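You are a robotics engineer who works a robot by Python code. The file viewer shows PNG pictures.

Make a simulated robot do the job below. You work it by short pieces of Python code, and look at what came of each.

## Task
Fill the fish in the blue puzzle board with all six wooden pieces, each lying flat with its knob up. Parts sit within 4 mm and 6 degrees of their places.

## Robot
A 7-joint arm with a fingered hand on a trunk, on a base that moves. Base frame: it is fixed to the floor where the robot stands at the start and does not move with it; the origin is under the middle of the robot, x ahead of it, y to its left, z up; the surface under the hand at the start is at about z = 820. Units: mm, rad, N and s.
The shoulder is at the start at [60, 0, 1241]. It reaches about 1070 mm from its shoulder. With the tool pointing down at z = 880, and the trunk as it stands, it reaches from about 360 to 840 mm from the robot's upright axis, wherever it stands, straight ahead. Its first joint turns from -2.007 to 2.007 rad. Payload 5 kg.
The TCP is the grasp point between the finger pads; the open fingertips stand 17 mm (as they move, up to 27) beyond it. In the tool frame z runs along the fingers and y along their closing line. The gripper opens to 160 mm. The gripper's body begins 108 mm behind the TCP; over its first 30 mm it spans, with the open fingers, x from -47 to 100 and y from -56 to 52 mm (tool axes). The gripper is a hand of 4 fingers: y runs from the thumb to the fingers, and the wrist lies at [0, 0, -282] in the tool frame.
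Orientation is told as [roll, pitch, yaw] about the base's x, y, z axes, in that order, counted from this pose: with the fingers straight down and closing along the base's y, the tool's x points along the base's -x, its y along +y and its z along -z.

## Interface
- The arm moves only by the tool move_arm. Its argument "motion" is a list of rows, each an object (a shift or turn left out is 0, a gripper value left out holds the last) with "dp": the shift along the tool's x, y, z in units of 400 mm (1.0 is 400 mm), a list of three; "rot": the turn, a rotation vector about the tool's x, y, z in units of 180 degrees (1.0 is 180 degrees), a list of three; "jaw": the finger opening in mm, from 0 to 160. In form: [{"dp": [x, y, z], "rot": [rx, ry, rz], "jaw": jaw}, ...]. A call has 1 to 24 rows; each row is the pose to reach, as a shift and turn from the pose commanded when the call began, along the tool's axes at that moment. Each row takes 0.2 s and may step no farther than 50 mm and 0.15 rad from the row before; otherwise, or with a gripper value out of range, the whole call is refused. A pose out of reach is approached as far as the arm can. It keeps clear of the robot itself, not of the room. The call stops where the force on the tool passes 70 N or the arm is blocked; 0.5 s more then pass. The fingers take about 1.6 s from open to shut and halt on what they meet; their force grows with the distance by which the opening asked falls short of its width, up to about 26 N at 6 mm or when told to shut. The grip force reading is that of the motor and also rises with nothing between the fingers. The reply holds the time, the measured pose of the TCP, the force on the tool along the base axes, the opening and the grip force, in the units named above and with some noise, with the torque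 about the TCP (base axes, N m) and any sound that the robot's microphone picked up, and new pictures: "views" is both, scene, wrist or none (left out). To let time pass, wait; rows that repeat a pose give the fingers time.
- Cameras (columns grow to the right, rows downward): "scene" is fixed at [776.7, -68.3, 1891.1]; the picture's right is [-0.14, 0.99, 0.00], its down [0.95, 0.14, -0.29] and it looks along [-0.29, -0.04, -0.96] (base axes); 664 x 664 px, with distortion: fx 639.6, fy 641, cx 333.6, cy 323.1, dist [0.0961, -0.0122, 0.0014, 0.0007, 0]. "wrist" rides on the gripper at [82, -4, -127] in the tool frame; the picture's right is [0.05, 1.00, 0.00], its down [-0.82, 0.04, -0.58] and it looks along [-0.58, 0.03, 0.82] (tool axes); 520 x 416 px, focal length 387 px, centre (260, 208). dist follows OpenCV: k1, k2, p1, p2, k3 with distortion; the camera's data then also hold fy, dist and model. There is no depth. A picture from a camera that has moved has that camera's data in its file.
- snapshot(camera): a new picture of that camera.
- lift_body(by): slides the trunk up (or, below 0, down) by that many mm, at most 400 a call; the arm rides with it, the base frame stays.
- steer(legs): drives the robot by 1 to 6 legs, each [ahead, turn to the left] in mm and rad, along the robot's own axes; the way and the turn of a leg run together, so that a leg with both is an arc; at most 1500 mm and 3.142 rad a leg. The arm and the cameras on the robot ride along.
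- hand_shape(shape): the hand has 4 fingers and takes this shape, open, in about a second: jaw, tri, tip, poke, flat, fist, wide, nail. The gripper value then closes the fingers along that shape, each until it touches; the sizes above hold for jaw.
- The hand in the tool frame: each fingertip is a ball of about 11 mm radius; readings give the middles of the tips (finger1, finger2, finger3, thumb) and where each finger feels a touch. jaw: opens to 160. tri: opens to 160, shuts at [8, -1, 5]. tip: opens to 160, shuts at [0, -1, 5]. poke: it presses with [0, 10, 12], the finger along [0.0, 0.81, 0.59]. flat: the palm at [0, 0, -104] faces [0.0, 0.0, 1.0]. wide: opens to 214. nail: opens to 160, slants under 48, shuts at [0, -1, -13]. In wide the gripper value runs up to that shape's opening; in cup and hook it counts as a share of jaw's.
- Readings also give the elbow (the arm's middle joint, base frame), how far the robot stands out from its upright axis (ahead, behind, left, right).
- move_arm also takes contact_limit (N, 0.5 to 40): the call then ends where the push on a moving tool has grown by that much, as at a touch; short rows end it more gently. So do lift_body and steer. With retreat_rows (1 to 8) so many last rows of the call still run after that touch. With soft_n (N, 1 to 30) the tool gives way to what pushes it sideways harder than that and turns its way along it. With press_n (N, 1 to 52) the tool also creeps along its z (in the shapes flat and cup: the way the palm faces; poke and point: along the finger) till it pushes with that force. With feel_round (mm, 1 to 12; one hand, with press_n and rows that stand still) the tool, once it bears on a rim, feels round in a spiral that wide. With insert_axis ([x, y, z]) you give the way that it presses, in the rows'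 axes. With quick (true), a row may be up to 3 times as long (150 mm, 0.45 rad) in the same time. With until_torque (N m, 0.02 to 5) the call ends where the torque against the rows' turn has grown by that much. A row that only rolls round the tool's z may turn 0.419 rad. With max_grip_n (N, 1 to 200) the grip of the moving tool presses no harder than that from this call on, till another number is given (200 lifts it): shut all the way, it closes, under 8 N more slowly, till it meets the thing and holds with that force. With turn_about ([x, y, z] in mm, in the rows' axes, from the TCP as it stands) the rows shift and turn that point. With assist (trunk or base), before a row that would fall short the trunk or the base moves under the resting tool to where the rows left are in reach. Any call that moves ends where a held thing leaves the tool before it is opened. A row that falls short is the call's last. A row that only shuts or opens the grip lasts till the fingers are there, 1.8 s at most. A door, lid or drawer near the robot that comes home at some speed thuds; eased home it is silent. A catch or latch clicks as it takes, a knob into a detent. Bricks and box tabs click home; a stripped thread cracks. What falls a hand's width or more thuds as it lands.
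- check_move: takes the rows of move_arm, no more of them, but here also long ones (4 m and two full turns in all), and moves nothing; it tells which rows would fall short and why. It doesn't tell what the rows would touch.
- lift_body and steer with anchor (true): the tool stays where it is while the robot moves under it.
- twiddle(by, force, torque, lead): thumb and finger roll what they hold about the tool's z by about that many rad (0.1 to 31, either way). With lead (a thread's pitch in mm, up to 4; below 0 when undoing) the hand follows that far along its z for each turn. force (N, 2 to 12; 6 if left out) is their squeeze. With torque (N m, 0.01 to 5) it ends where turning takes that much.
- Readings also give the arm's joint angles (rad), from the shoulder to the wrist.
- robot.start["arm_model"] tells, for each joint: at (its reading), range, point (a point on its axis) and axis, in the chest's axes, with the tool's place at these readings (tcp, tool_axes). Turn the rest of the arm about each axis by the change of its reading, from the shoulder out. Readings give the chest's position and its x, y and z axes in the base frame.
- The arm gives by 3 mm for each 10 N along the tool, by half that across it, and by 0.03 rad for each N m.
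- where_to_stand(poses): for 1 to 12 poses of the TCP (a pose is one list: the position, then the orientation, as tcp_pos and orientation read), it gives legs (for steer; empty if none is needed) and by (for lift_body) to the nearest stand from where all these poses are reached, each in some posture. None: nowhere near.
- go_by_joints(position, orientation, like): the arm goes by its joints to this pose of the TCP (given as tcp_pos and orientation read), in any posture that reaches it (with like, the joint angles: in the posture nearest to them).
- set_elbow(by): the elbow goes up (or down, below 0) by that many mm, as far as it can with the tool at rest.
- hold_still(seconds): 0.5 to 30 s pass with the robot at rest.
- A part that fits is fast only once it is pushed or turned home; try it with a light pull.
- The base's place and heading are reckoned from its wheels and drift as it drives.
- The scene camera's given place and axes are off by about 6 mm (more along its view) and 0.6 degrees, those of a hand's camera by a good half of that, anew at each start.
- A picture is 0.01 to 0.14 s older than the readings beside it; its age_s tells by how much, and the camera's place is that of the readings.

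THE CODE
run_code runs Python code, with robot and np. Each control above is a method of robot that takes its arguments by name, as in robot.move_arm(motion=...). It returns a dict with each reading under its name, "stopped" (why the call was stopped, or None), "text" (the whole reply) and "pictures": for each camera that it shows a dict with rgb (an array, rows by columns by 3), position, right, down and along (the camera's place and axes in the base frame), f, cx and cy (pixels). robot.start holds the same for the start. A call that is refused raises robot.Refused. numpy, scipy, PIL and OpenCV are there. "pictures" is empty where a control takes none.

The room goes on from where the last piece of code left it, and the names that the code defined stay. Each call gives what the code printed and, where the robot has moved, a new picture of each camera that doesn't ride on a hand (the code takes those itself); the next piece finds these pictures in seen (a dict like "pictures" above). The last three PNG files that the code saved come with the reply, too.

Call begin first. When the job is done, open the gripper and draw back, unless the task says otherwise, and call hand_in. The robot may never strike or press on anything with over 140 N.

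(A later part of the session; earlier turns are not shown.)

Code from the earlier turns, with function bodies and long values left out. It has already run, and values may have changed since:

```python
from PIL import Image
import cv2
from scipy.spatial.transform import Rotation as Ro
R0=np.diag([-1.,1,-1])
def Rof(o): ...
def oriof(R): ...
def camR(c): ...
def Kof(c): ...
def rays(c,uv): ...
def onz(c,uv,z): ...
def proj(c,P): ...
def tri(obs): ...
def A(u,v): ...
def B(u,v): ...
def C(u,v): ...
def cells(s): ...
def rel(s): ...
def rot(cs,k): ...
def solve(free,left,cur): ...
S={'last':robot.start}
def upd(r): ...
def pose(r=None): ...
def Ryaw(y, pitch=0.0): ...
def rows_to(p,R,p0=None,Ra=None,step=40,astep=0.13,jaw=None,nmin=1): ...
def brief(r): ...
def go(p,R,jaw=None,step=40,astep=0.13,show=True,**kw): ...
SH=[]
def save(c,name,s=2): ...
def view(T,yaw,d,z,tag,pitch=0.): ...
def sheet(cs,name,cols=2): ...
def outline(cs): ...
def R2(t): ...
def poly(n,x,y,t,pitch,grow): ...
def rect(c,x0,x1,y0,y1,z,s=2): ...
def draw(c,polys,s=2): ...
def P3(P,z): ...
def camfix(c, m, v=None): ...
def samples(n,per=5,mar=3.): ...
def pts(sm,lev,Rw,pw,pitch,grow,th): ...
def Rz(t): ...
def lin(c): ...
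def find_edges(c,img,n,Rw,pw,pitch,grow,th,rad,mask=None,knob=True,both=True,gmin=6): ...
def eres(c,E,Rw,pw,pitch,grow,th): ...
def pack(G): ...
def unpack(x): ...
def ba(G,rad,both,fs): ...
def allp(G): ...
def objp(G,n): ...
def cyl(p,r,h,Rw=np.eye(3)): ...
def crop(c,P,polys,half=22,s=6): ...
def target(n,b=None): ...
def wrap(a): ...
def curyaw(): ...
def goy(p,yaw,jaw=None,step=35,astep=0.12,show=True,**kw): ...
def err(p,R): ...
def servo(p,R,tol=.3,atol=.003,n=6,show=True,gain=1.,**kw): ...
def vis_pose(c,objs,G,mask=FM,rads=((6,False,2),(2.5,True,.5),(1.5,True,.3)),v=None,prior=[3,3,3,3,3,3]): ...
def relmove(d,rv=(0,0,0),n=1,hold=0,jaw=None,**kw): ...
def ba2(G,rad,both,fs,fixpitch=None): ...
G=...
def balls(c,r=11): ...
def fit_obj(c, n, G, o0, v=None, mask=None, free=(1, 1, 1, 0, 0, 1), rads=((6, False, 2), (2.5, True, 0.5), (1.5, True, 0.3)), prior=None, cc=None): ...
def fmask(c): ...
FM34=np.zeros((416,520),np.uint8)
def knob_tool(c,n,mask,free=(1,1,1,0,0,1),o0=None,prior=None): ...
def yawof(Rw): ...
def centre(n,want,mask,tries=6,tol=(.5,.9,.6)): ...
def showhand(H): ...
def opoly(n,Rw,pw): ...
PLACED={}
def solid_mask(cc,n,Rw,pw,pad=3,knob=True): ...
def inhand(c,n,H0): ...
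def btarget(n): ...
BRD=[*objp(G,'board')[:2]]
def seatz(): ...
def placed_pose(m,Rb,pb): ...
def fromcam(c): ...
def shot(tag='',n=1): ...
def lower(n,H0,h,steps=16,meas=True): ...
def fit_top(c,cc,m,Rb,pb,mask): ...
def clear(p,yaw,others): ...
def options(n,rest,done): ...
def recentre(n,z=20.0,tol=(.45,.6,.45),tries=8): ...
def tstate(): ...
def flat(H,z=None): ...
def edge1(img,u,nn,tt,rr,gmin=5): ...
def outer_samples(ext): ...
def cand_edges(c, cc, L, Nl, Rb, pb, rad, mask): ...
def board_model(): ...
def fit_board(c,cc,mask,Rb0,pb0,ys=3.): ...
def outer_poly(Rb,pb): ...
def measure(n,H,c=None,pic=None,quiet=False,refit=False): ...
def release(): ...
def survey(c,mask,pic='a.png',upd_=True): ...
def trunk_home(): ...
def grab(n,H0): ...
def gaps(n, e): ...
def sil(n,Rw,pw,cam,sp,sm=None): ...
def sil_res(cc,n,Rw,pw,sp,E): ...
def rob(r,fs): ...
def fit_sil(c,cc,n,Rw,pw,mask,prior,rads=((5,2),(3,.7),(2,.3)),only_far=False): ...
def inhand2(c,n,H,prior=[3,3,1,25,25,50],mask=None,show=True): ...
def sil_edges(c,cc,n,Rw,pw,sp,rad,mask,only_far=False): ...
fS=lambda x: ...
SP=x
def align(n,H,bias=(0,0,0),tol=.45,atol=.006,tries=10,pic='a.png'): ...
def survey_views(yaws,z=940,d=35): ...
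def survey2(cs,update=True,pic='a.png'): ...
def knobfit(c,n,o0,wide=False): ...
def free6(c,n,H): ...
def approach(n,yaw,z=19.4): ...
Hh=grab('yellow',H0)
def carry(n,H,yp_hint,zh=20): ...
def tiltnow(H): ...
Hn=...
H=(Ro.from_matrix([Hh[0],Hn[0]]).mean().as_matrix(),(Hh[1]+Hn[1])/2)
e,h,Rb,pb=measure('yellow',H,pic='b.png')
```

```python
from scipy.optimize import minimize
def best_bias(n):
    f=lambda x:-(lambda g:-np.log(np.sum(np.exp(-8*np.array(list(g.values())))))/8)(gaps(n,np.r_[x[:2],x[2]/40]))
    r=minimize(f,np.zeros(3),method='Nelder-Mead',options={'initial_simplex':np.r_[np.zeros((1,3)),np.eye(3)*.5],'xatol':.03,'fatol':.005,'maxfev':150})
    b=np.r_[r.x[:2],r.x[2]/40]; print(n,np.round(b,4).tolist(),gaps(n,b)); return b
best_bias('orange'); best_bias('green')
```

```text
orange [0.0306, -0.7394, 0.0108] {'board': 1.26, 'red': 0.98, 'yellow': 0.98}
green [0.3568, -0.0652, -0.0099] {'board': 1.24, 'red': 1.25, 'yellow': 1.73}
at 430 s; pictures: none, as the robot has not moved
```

```python
def where_placed(n,c,mask,pic=None):
    cc=camfix(c,G['m']); mk=cv2.dilate(mask,np.ones((5,5),np.uint8))
    for m in PLACED: mk=mk|solid_mask(cc,m,*placed_pose(m,*BRD),pad=3)
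    Rb,pb,sb=fit_board(c,cc,mk,*BRD)
    Rw,pw,st=fit_sil(c,cc,n,*placed_pose(n,Rb,pb),mask,[2,2,.03,.3,.3,30],rads=((3,1),(2,.5),(1.5,.3)),only_far=True)
    q=np.r_[(Rb.T@(pw-pb))[:2],yawof(Rb.T@Rw)]; e=q-btarget(n); e[2]=wrap(e[2]); k=c['R'].T@(pw-c['tcp'])
    print('  ',n,'off %.2f %.2f yaw %.1f'%(e[0],e[1],e[2]*1000),'knob in tool',k,st,'board',pb,sb,'F',S['last'].get('mean force'),S['last'].get('touch'))
    if pic: Image.fromarray(draw(cc,[opoly('board',Rb,pb),opoly(n,Rw,pw)],2)).save(pic)
    return e,k,Rb
Rw,pw=placed_pose('red',*BRD); uc=BRD[0][:,1]
goy(np.r_[(pw+uc*6)[:2],935],.22,jaw=34); upd(robot.hold_still(seconds=1.5))
goy(np.r_[(pw+uc*6)[:2],878],.22,step=20)
e,k,Rb=where_placed('red',shot('n',2),FM34)
relmove(SH[-1]['R']@np.r_[k[0]*.8,0,0]); upd(robot.lift_body(by=-float(k[2]-23)))
e,k,Rb=where_placed('red',shot('n',2),FM34)
upd(robot.lift_body(by=-float(k[2]-20.6)))
e,k,Rb=where_placed('red',shot('n',2),FM34,'a.png')
```

```text
t 431.9 p [656.3, 203.3, 934.6] o [0.004, 0.004, 0.217] F [-0.2, 0.0, 0.7] gap 46.7 gf 0.1 stop None
t 434.5 p [652.0, 203.5, 876.5] o [0.004, 0.004, 0.219] F [0.7, -0.4, -0.6] gap 34.9 gf 0.2 stop None
   red off 0.23 -1.50 yaw -14.4 knob in tool [-3.59 -7.9  35.55] (44, 0.26, 33) board [670.43 128.97 837.64] (43, 0.18, 39) F [-0.43, 0.12, 0.03] None
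   red off 0.07 -1.19 yaw -4.0 knob in tool [-0.72 -7.7  23.73] (42, 0.18, 30) board [670.99 128.25 836.18] (45, 0.19, 42) F [-0.09, -0.18, -0.25] None
   red off 0.11 -1.48 yaw -14.1 knob in tool [-0.59 -7.76 20.31] (40, 0.27, 29) board [669.47 129.24 837.66] (48, 0.19, 43) F [0.1, -0.13, 0.29] None
at 438 s; pictures: scene, a.png
```

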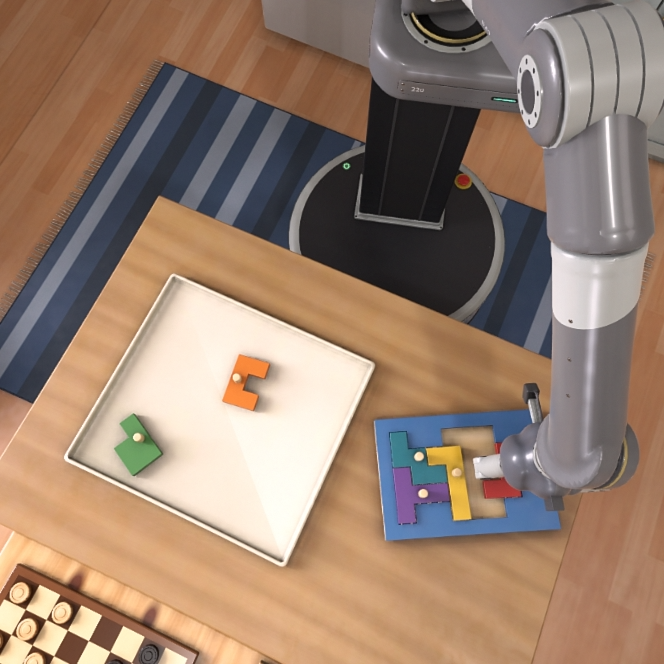

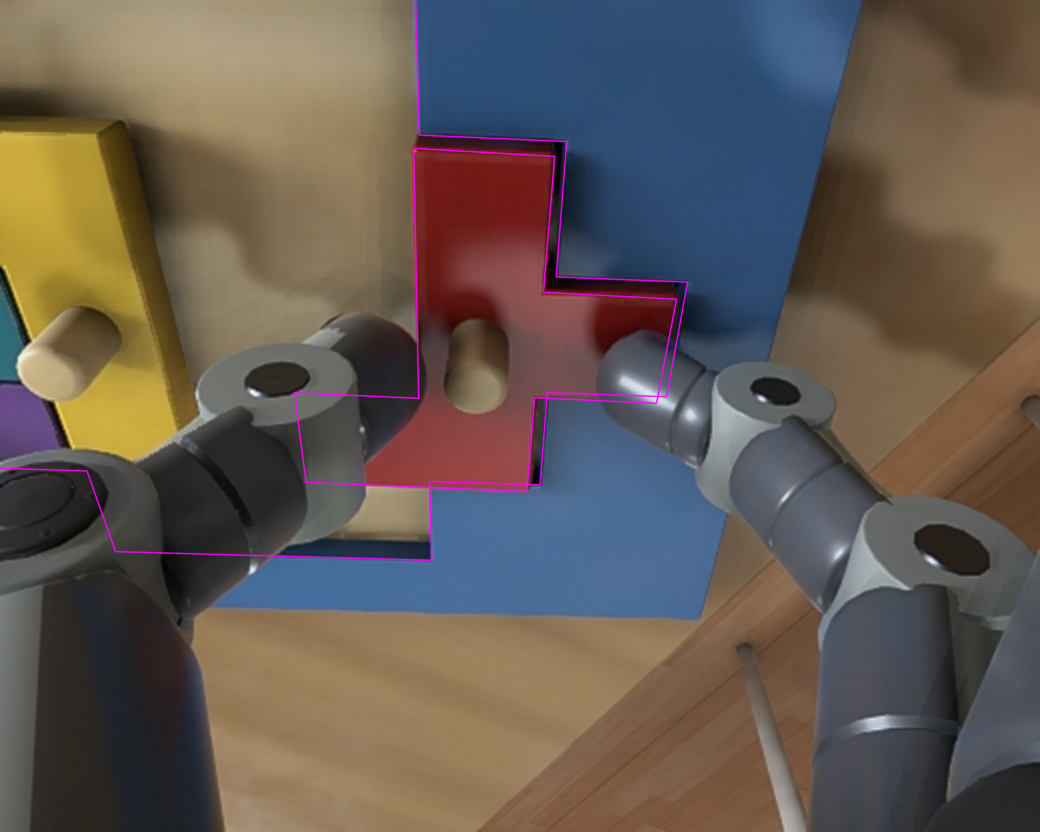

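```python
relmove(uc*2.5)
for i in range(10):
    e,k,Rb=where_placed('red',shot('n',2),FM34,'a.png')
    PLACED['red']=btarget('red')+e
    if e[1]>0.1 or np.hypot(*S['last']['mean force'][:2])>1.5: break
    relmove(uc*.7)
```

```text
red off 0.10 -1.18 yaw -3.6 knob in tool [ -1.43 -10.91  20.03] (39, 0.2, 31) board [670.93 129.08 836.86] (47, 0.16, 42) F [0.13, 0.01, 0.15] None
   red off 0.12 -1.20 yaw -3.4 knob in tool [ -0.76 -11.04  20.53] (41, 0.21, 31) board [671.31 130.49 837.15] (46, 0.16, 40) F [-0.05, -0.22, 0.07] None
   red off 0.15 -1.16 yaw -3.5 knob in tool [ -0.58 -11.03  20.39] (41, 0.19, 31) board [671.07 130.39 837.31] (46, 0.18, 42) F [0.02, 0.27, -0.22] None
   red off 0.12 0.81 yaw 12.8 knob in tool [ -0.53 -10.13  21.37] (40, 0.68, 14) board [672.21 129.52 839.17] (45, 0.16, 43) F [-0.01, 0.11, 0.04] None
at 442 s; pictures: scene, a.png
```

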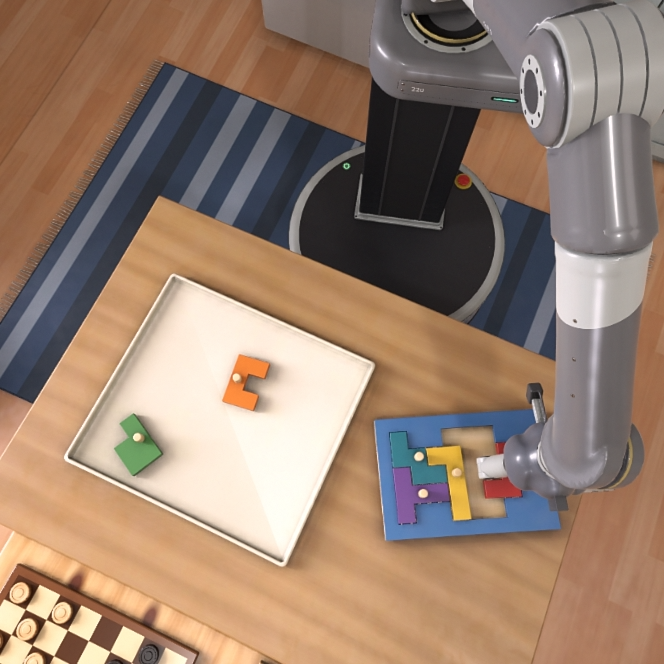

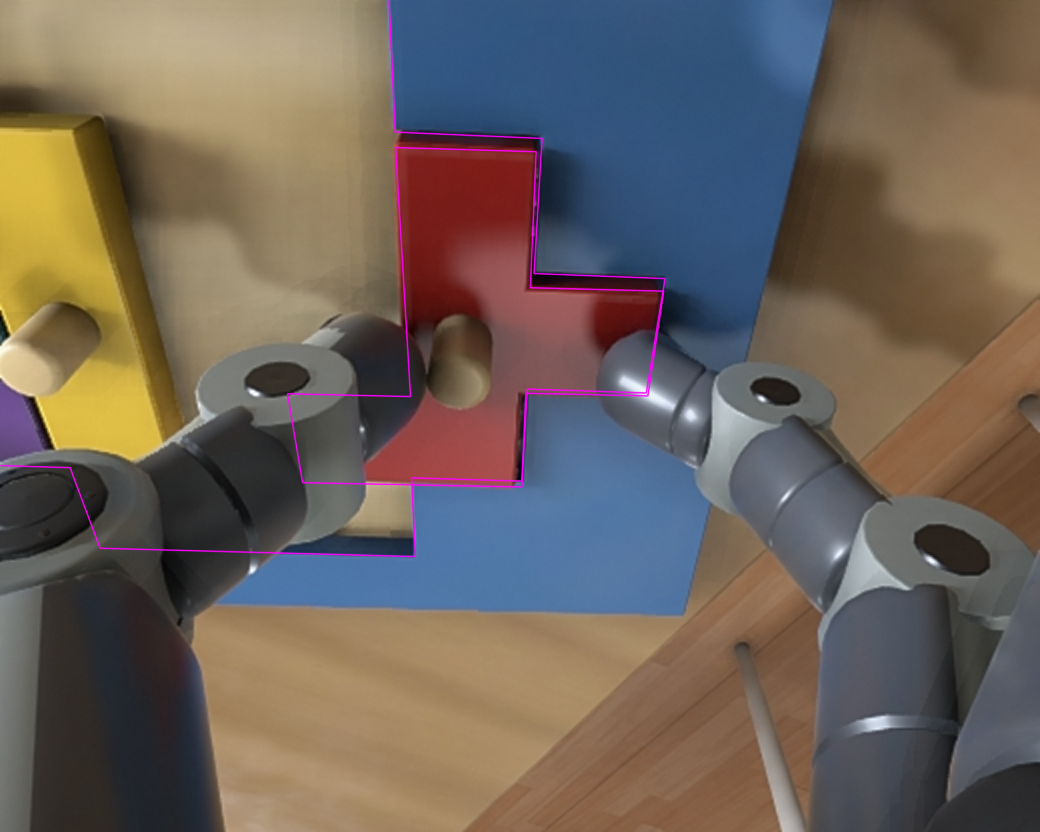

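```python
def where_placed(n,c,mask,pic=None):
    cc=camfix(c,G['m']); mk=cv2.dilate(mask,np.ones((5,5),np.uint8))
    for m in PLACED: mk=mk|solid_mask(cc,m,*placed_pose(m,*BRD),pad=3)
    Rb,pb,sb=fit_board(c,cc,mk,*BRD); best=None
    for dc in (-1.2,-.6,0,.6,1.2):
        q=btarget(n)+[.1,dc,-.004]
        Rw,pw,st=fit_sil(c,cc,n,Rb@Rz(q[2]),pb+Rb@np.r_[q[:2],seatz()],mask,[2,2,.03,.3,.3,30],rads=((1.5,.4),(1.25,.3)),only_far=True)
        if best is None or st[2]>best[2][2]: best=(Rw,pw,st)
    Rw,pw,st=best
    q=np.r_[(Rb.T@(pw-pb))[:2],yawof(Rb.T@Rw)]; e=q-btarget(n); e[2]=wrap(e[2]); k=c['R'].T@(pw-c['tcp'])
    print('  ',n,'off %.2f %.2f yaw %.1f'%(e[0],e[1],e[2]*1000),'knob in tool',k,st,'board',pb,sb,'F',S['last'].get('mean force'),S['last'].get('touch'))
    if pic: Image.fromarray(draw(cc,[opoly('board',Rb,pb),opoly(n,Rw,pw)],2)).save(pic)
    return e,k,Rb
for i in range(6):
    e,k,Rb=where_placed('red',shot('n',2),FM34,'a.png')
    PLACED['red']=btarget('red')+e
    if e[1]>0.15 or np.hypot(*S['last']['mean force'][:2])>1.5: break
    relmove(uc*.6)
```

```text
red off 0.05 -0.03 yaw -8.2 knob in tool [ -0.44 -10.97  21.31] (41, 0.17, 34) board [672.19 129.52 839.12] (43, 0.18, 41) F [-0.1, -0.22, -0.04] None
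   red off 0.03 -0.05 yaw -8.4 knob in tool [ -0.48 -10.98  21.35] (41, 0.16, 35) board [672.25 129.54 839.08] (43, 0.18, 41) F [-0.18, -0.08, -0.34] None
   red off 0.20 0.27 yaw -2.2 knob in tool [ -0.22 -11.79  21.09] (40, 0.12, 38) board [670.38 131.01 837.64] (42, 0.17, 41) F [-0.08, -0.58, -0.17] None
at 444 s; pictures: scene, a.png
```

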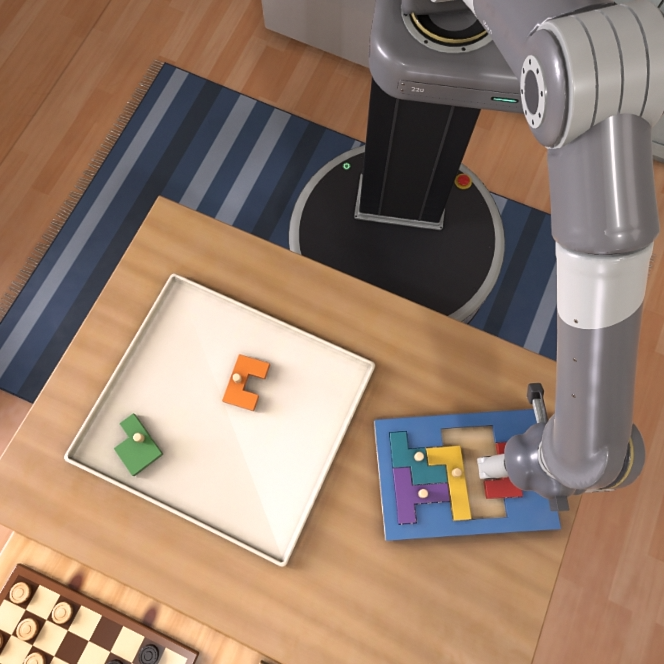

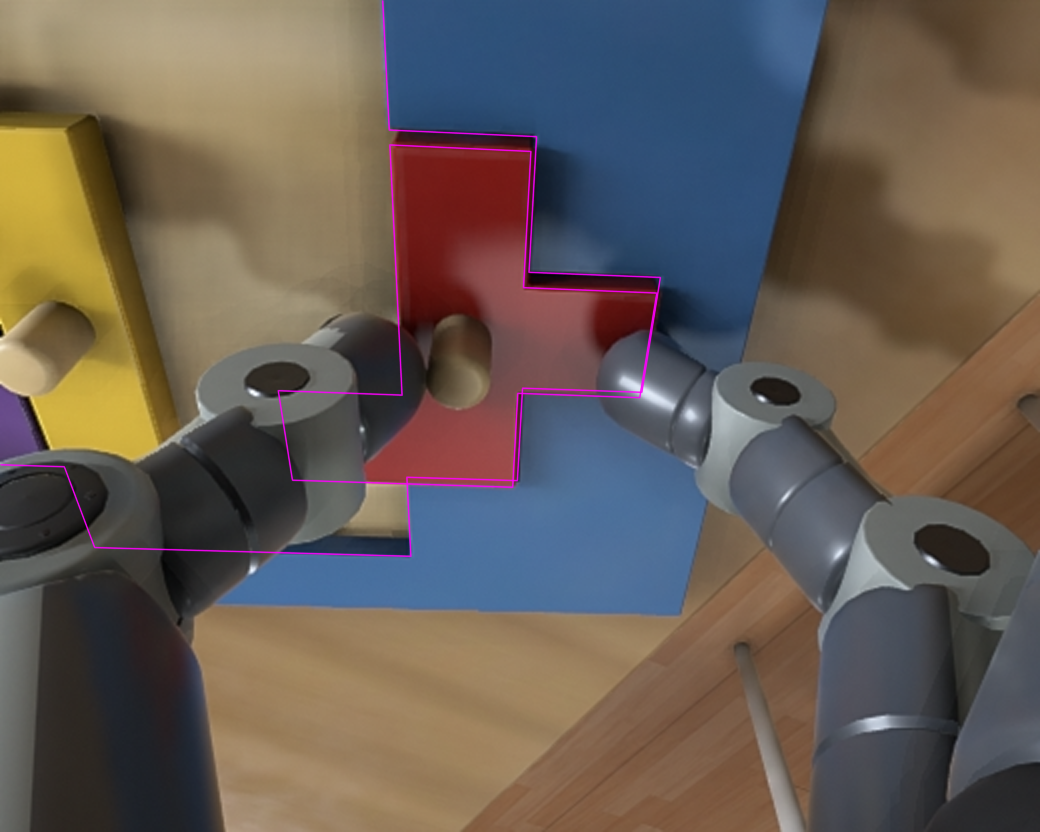

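```python
relmove(-uc*5); upd(robot.lift_body(by=25)); relmove([0,0,50],n=3); trunk_home()
cs=survey_views([.22,-1.2,-2.92]); res=survey2(cs,pic='b.png')
def coarse(c,cc,n,Rw,pw,mask,span=3.6):
    P,N,T,vis=sil(n,Rw,pw,cc['position'],SP)
    u=proj(cc,P); tt=proj(cc,P+T)-u; tt/=np.linalg.norm(tt,axis=1)[:,None]
    nn=np.c_[tt[:,1],-tt[:,0]]; nn*=np.sign(np.sum(nn*(proj(cc,P+N)-u),1))[:,None]
    idx=[];Sx=[]
    for i in range(len(P)):
        if not(12<u[i,0]<507 and 12<u[i,1]<403) or mask[int(u[i,1]),int(u[i,0])]: continue
        pk=sorted(edge1(lin(c),u[i],nn[i],tt[i],12),key=lambda x:-x[1])[:4]
        if pk: idx.append(i); Sx.append([p[0] for p in pk]+[99]*(4-len(pk)))
    Sx=np.array(Sx); J=np.array([np.sum((proj(cc,P[idx]+d)-u[idx])*nn[idx],1) for d in np.eye(3)]).T
    g=np.arange(-span,span+.01,.3); X=np.array(np.meshgrid(g,g,np.arange(-2.4,2.5,.6))).reshape(3,-1).T
    sc=np.exp(-np.abs((X@J.T)[:,:,None]-Sx[None]).min(2)**2/(2*.6**2)).sum(1)-.3*X[:,2]**2
    return pw+X[sc.argmax()]
def knobfit(c,n,o0,wide=False):
    cc=camfix(c,G['m']); pw=coarse(c,cc,n,*o0,FM34)
    Rw,pw,st=fit_sil(c,cc,n,o0[0],pw,FM34,[3,3,2,2,2,30],rads=((2.5,.5),(2,.3)))
    return c['R'].T@(pw-c['tcp']),Rw,pw,st
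bo=best_bias('orange')
H0=approach('orange',-3.295)
```

```text
board [670.65 129.49 838.03] 0.2199 (112, 0.1, 110)
board [670.93 128.28 838.81] 0.2208 (119, 0.08, 114)
board [669.6  128.34 837.47] 0.2211 (109, 0.1, 108)
  purple  off 0.07 -1.33 yaw -2.0 mrad | top over board 3.79 tilt 12.3 2.6 mrad 133 0.24
  red     off 0.35 1.00 yaw -4.6 mrad | top over board 3.80 tilt 4.6 -7.6 mrad 130 0.14
  teal    off 0.36 -0.24 yaw -4.8 mrad | top over board 4.99 tilt 41.2 0.2 mrad 136 0.19
  yellow  off 0.34 -0.34 yaw 10.6 mrad | top over board 4.25 tilt -2.5 -6.1 mrad 130 0.09
orange [0.1153, 0.1128, 0.0] {'board': 1.32, 'red': 1.46, 'yellow': 1.36}
t 462.1 p [576.1, -253.4, 934.5] o [-0.005, -0.003, 2.993] F [0.3, 0.6, 0.1] gap 34.0 gf 0.1 stop None
t 464.1 p [575.2, -256.3, 878.1] o [-0.003, -0.004, 2.984] F [-0.1, -0.2, -0.3] gap 33.0 gf 0.1 stop None
  knob in tool [ 0.56 -1.87 41.71] pw [ 575.05 -254.58  836.11] -0.1555 (77, 0.18, 66)
  knob in tool [ 0.88 -0.55 42.56] pw [ 576.69 -255.4   837.04] -0.1541 (77, 0.18, 66)
  knob in tool [-0.18 -0.25 42.39] pw [ 576.48 -255.25  835.45] -0.1569 (77, 0.21, 65)
  knob in tool [ 0.09  0.26 22.67] (75, 0.16, 62)
  knob in tool [ 0.09  0.24 22.66] (75, 0.15, 65)
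  knob in tool [-0.31 -0.77 22.54] (74, 0.18, 65)
  knob in tool [-0.41 -0.74 19.42] (74, 0.15, 66)
gap 33.0 grip 0.0 [-0.2, 26.5, 6.8] [0.6, -29.5, 4.0] None [-0.04, 0.12, 0.04] None
at 471 s; pictures: scene, b.png, a.png
```

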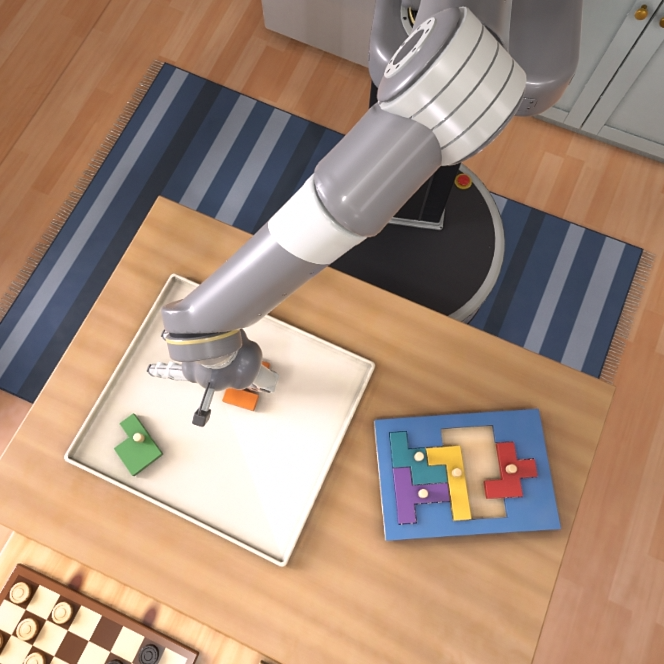

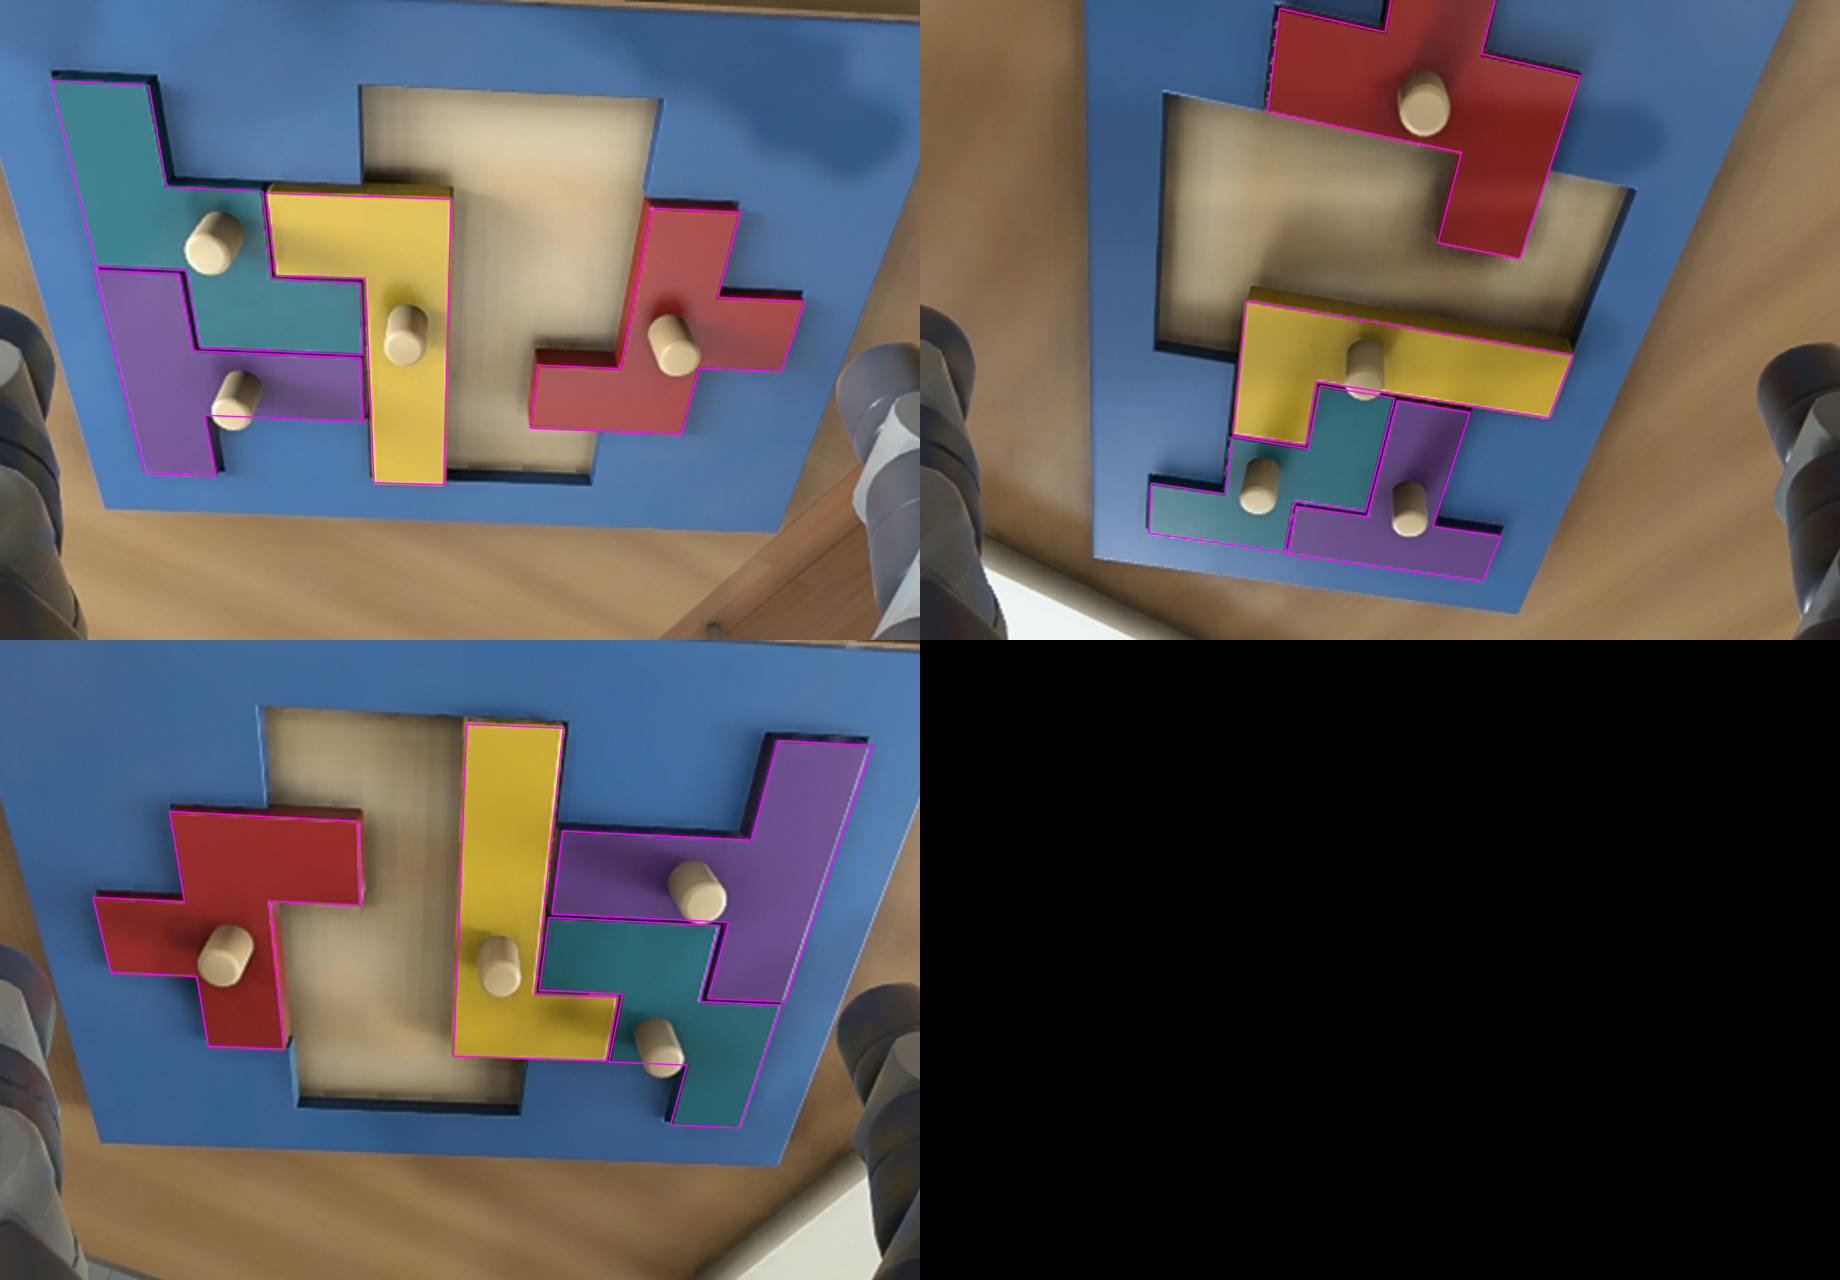

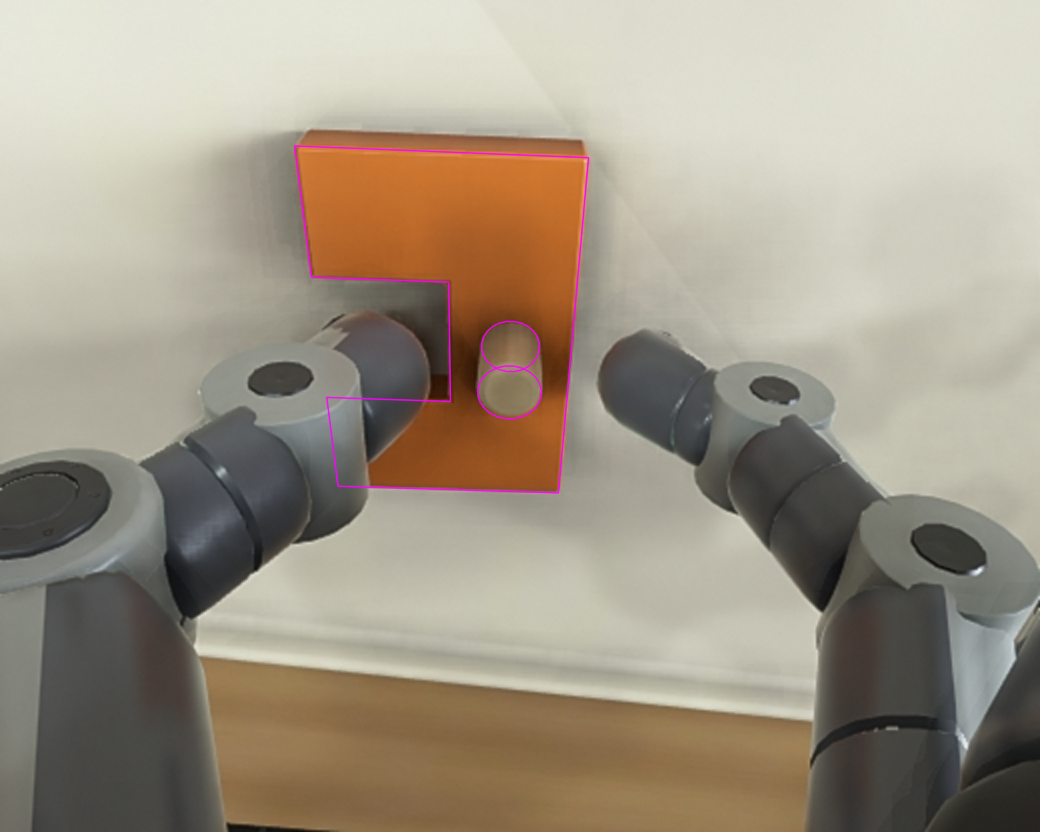

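```python
showhand(H0); Hh=grab('orange',H0)
```

```text
in hand [-0.41 -0.74 19.42] yaw -3.1367 tilt [ 3.88 -2.62]
gap 9.6 grip 7.4 [0.6, 14.1, 6.7] [0.0, -18.1, 3.8] [None, [-1.6, 6.1, 5.2], None, [-0.5, -7.7, 4.4]] [0.02, 0.12, -0.24] None
gap 9.7 grip 10.6 [0.6, 14.1, 6.7] [-0.2, -18.1, 2.7] [None, [-0.4, 5.6, 6.0], None, [-0.9, -7.0, 4.1]] [-0.29, -0.44, -0.01] None
x in hand [-0.45 -0.6  18.35] yaw -3.1339 tilt [ 8.8  18.27] (57, 0.14, 52)
gap 9.7 grip 10.7 [0.6, 14.1, 6.7] [-0.2, -18.1, 2.7] [None, [-0.8, 5.8, 5.4], None, [-1.1, -7.1, 4.3]] [0.13, 0.22, -0.36] None
x in hand [-0.45 -0.61 18.39] yaw -3.1339 tilt [ 7.98 18.61] (57, 0.14, 52)
gap 9.7 grip 10.8 [0.6, 14.1, 6.7] [-0.2, -18.1, 2.7] [None, [-1.2, 5.1, 5.5], None, [-1.0, -6.4, 3.6]] [0.14, -0.46, -0.15] None
x in hand [-0.51 -0.69 18.56] yaw -3.1346 tilt [ 6.09 19.92] (57, 0.15, 54)
gap 9.7 grip 11.1 [0.6, 14.1, 6.7] [-0.2, -18.1, 2.7] [None, [-1.3, 5.2, 6.1], None, [-0.3, -7.3, 4.3]] [0.13, 0.15, -0.3] None
x in hand [-0.55 -0.72 18.61] yaw -3.1365 tilt [ 5.66 23.3 ] (57, 0.12, 57)
gap 9.7 grip 11.1 [0.6, 14.1, 6.7] [-0.2, -18.1, 2.7] [None, [-0.4, 6.3, 5.5], None, [-0.4, -6.7, 4.3]] [0.24, 0.12, -0.56] None
x in hand [-0.55 -0.72 18.61] yaw -3.1365 tilt [ 5.66 23.47] (57, 0.11, 57)
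at 482 s; pictures: scene, b.png
```

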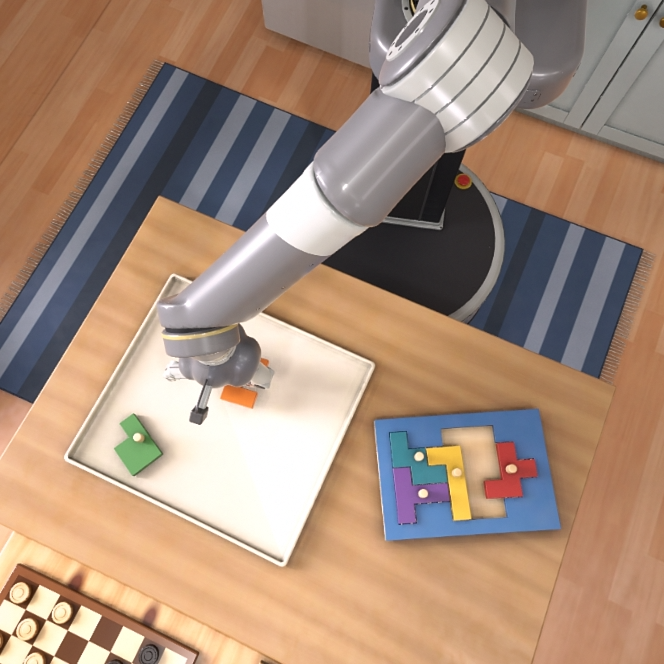

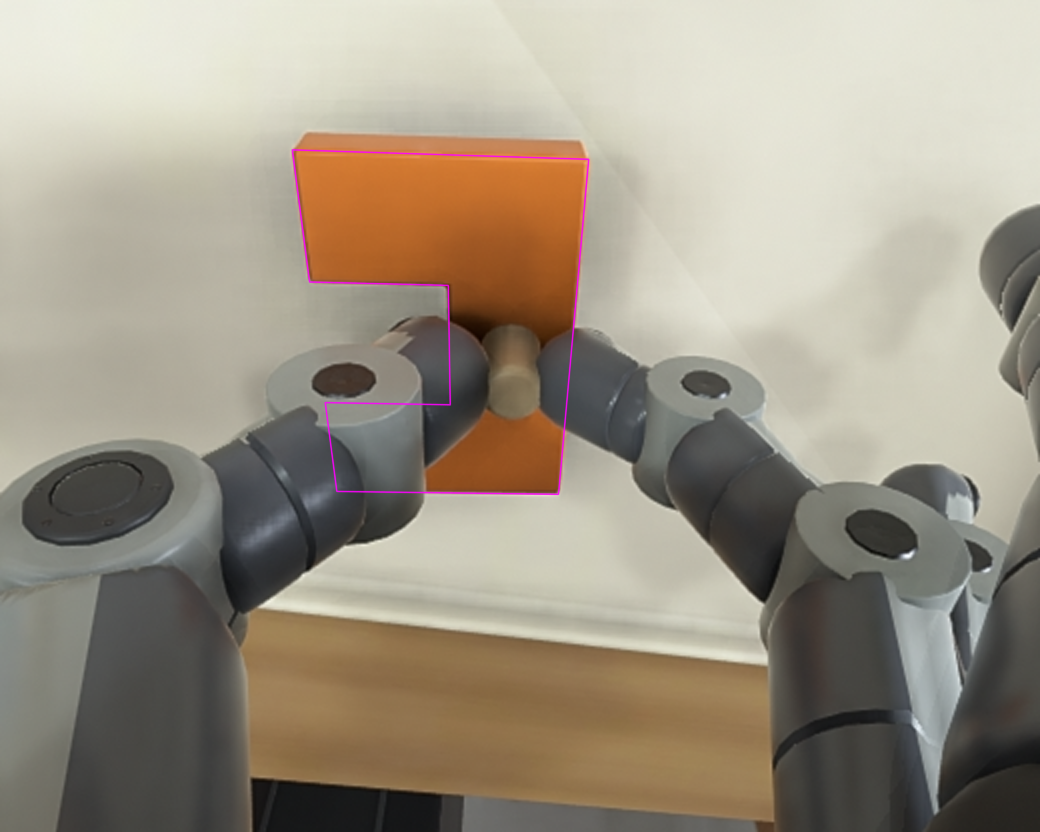

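```python
H=Hh
if carry('orange',H,-2.92):
    e,h=align('orange',H,bias=(.15,.1,0),tol=.6); tiltnow(H)
    Hn=inhand2(SH[-1],'orange',H,prior=[3,3,1,20,20,50]); showhand(H)
    save(draw(camfix(SH[-1],G['m']),[opoly('orange',SH[-1]['R']@H[0],SH[-1]['tcp']+SH[-1]['R']@H[1])],3)[130:850,350:1100],'b.png',1)
```

```text
place yaw -2.92696587528094
t 483.3 p [577.5, -254.3, 912.1] o [0.006, 0.001, 2.984] F [-0.9, -0.5, 0.1] gap 9.7 gf 11.3 stop None
t 488.0 p [694.7, 146.9, 916.4] o [-0.001, 0.008, -2.926] F [0.1, 1.0, 0.6] gap 9.7 gf 10.6 stop None
t 489.1 p [692.6, 149.5, 885.0] o [0.026, -0.006, -2.926] F [-0.3, -0.7, -0.3] gap 9.7 gf 11.0 stop None
gap 9.7 grip 11.0 [0.6, 14.1, 6.7] [-0.2, -18.1, 2.7] [None, [-0.8, 5.4, 5.8], None, [-1.0, -6.7, 4.1]] None None
 off -1.54 1.44  yaw -1.4 mrad  bottom over board top 16.94 | board [670.72 129.85 837.11] 0.2211 (57, 0.11, 56)
 off -0.28 0.37  yaw -2.1 mrad  bottom over board top 17.26 | board [670.7  128.86 838.12] 0.2216 (56, 0.09, 56)
  gaps {'board': 1.1, 'red': 1.15, 'yellow': 1.53}
  piece tilt in base (mrad) [0.42 1.19]
hover in hand [-0.18 -0.59 17.99] yaw -3.1321 tilt [15.81 23.07] (57, 0.14, 55)
  in hand [-0.55 -0.72 18.61] yaw -3.1365 tilt [ 5.66 23.47]
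at 491 s; pictures: scene, a.png, b.png
```

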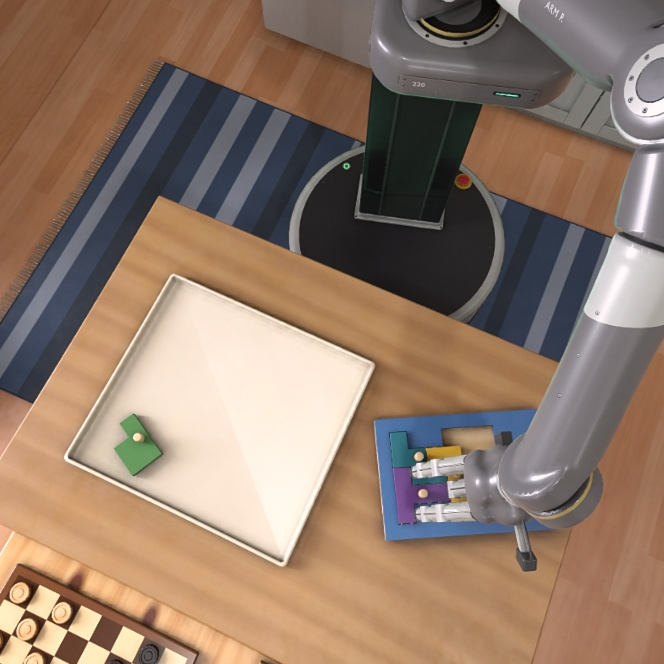

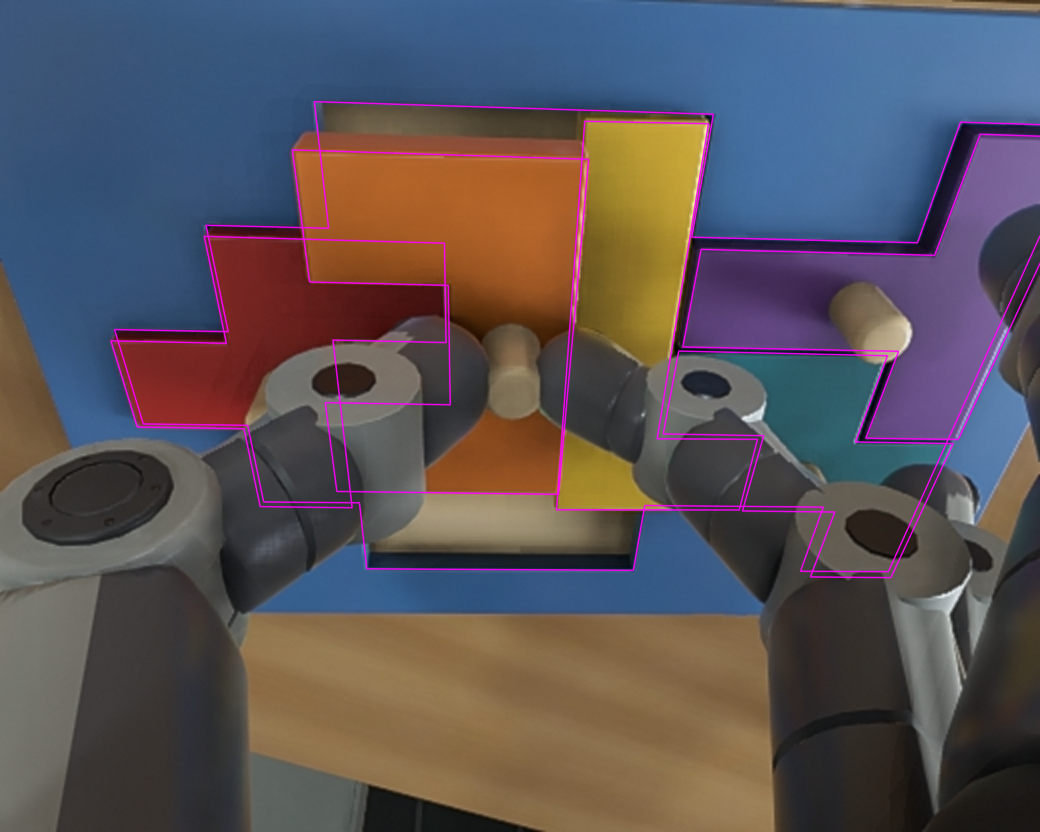

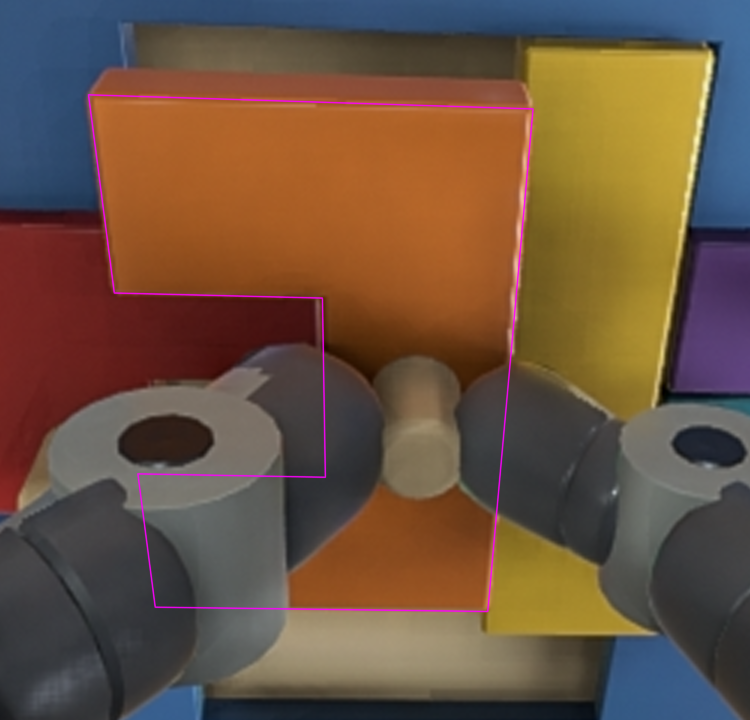

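```python
H=(Ro.from_matrix([Hh[0],Hn[0]]).mean().as_matrix(),(Hh[1]*2+Hn[1])/3)
r=upd(robot.lift_body(by=-(h-7)))
e,h=align('orange',H,bias=(.1,.1,0))
if min(gaps('orange',e).values())>.75:
    h,f=lower('orange',H,h)
    e,h,Rb,pb=measure('orange',H,pic='a.png'); tstate()
```

```text
off -0.02 0.75  yaw 3.4 mrad  bottom over board top 7.22 | board [669.48 128.58 838.39] 0.2195 (55, 0.17, 54)
 off 0.09 0.99  yaw 5.8 mrad  bottom over board top 7.85 | board [669.86 129.95 838.81] 0.2179 (62, 0.17, 59)
 off 0.10 1.01  yaw 5.5 mrad  bottom over board top 7.82 | board [669.84 129.93 838.75] 0.2181 (62, 0.17, 60)
 off 0.40 -0.26  yaw 4.7 mrad  bottom over board top 7.32 | board [669.33 128.46 836.96] 0.2172 (60, 0.12, 56)
  gaps {'board': 0.97, 'red': 1.47, 'yellow': 1.17}
h 5.3 F [ 0.12 -0.23  0.29] gap 9.7 grip 10.9 
h 3.3 F [0.23 0.27 0.19] gap 9.7 grip 10.7 
h 1.3 F [-0.19 -0.29  0.07] gap 9.7 grip 10.9 
h -0.7 F [ 0.34 -0.13  0.12] gap 9.7 grip 11.1 
h -2.7 F [ 0.05 -0.43 -0.04] gap 9.7 grip 10.4 
h -4.7 F [0.16 0.02 0.36] gap 9.7 grip 11.1 
h -5.7 F [0.09 0.05 0.08] gap 9.7 grip 11.2 
h -6.7 F [-0.33  0.06  1.8 ] gap 9.7 grip 10.6 
 off -0.43 -0.65  yaw -6.2 mrad  bottom over board top -6.79 | board [670.83 128.34 839.73] 0.2197 (58, 0.1, 55)
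gap 9.7 grip 11.0 [0.6, 14.1, 6.7] [-0.2, -18.1, 2.7] [None, [-1.0, 6.7, 6.5], None, [-0.1, -9.0, 6.2]] [-0.18, 0.02, 1.66] None
at 507 s; pictures: scene, a.png
```

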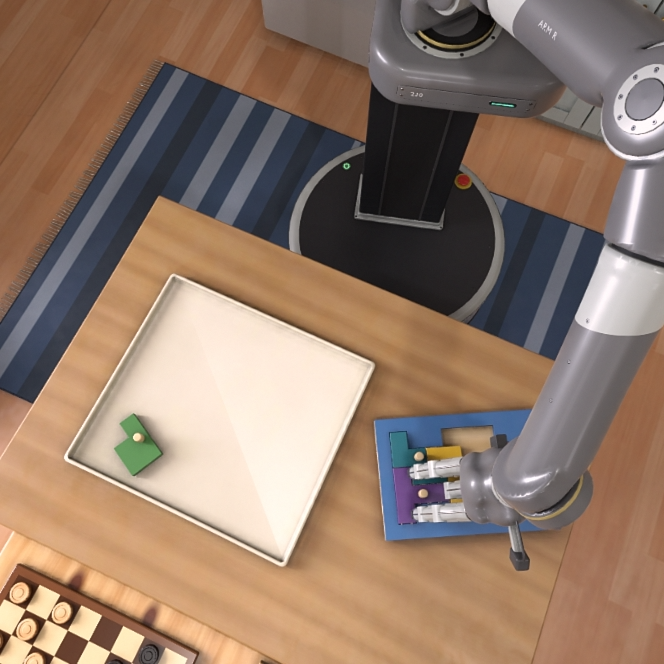

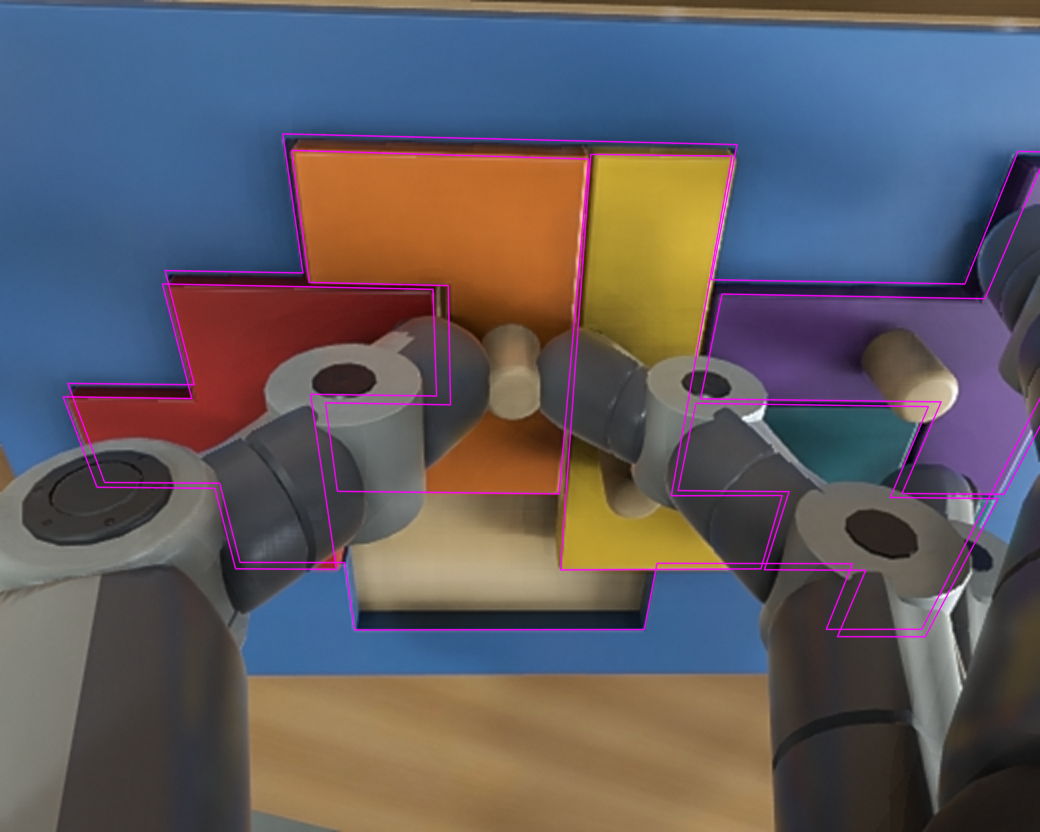

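```python
release(); PLACED['orange']=btarget('orange')+[-.15,-.5,0]; trunk_home()
cs=survey_views([-2.92,-1.9,-1.2,.22,1.1]); res=survey2(cs); bg=best_bias('green')
```

```text
gap 17.7 grip 0.0 [-0.4, 17.0, 6.8] [0.2, -19.8, 3.3] [None, None, None, [8.5, -21.8, 18.2]] [0.38, -0.38, 1.38] None
gap 16.9 grip 0.1 [-0.7, 17.9, 6.5] [0.6, -21.2, 3.6] None None None
gap 23.0 grip 0.1 [0.5, 22.7, 6.1] [-0.1, -24.6, 5.3] None [0.02, -0.1, -0.01] None
t 512.2 p [695.9, 147.9, 888.0] o [0.025, -0.009, -2.937] F [-0.9, 0.6, -0.4] gap 23.0 gf 0.2 stop None
t 513.2 p [694.9, 145.7, 938.0] o [0.024, -0.006, -2.935] F [-0.1, 0.4, 0.5] gap 32.2 gf 0.0 stop None
board [671.35 130.03 839.15] 0.2203 (96, 0.07, 96)
board [669.92 128.09 837.62] 0.2209 (115, 0.07, 111)
board [671.59 128.52 838.64] 0.2205 (112, 0.1, 110)
board [670.26 128.9  838.53] 0.2221 (101, 0.1, 99)
board [669.88 128.65 837.62] 0.2209 (112, 0.06, 109)
  purple  off 0.12 -0.94 yaw -1.4 mrad | top over board 3.91 tilt 13.1 -2.0 mrad 228 0.34
  red     off 0.10 0.92 yaw -6.6 mrad | top over board 4.12 tilt 0.4 -11.8 mrad 225 0.19
  teal    off -0.31 0.07 yaw 5.0 mrad | top over board 4.57 tilt 19.1 -17.6 mrad 226 0.24
  yellow  off 0.70 -0.84 yaw -3.1 mrad | top over board 4.21 tilt 1.8 1.5 mrad 216 0.11
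  orange  off 0.06 -1.50 yaw -3.1 mrad | top over board 4.32 tilt -0.9 -4.8 mrad 219 0.14
green [0.0, 0.0, 0.0] {'board': 1.43, 'red': 2.65, 'yellow': 2.29, 'orange': 1.65}
at 528 s; pictures: scene, a.png
```

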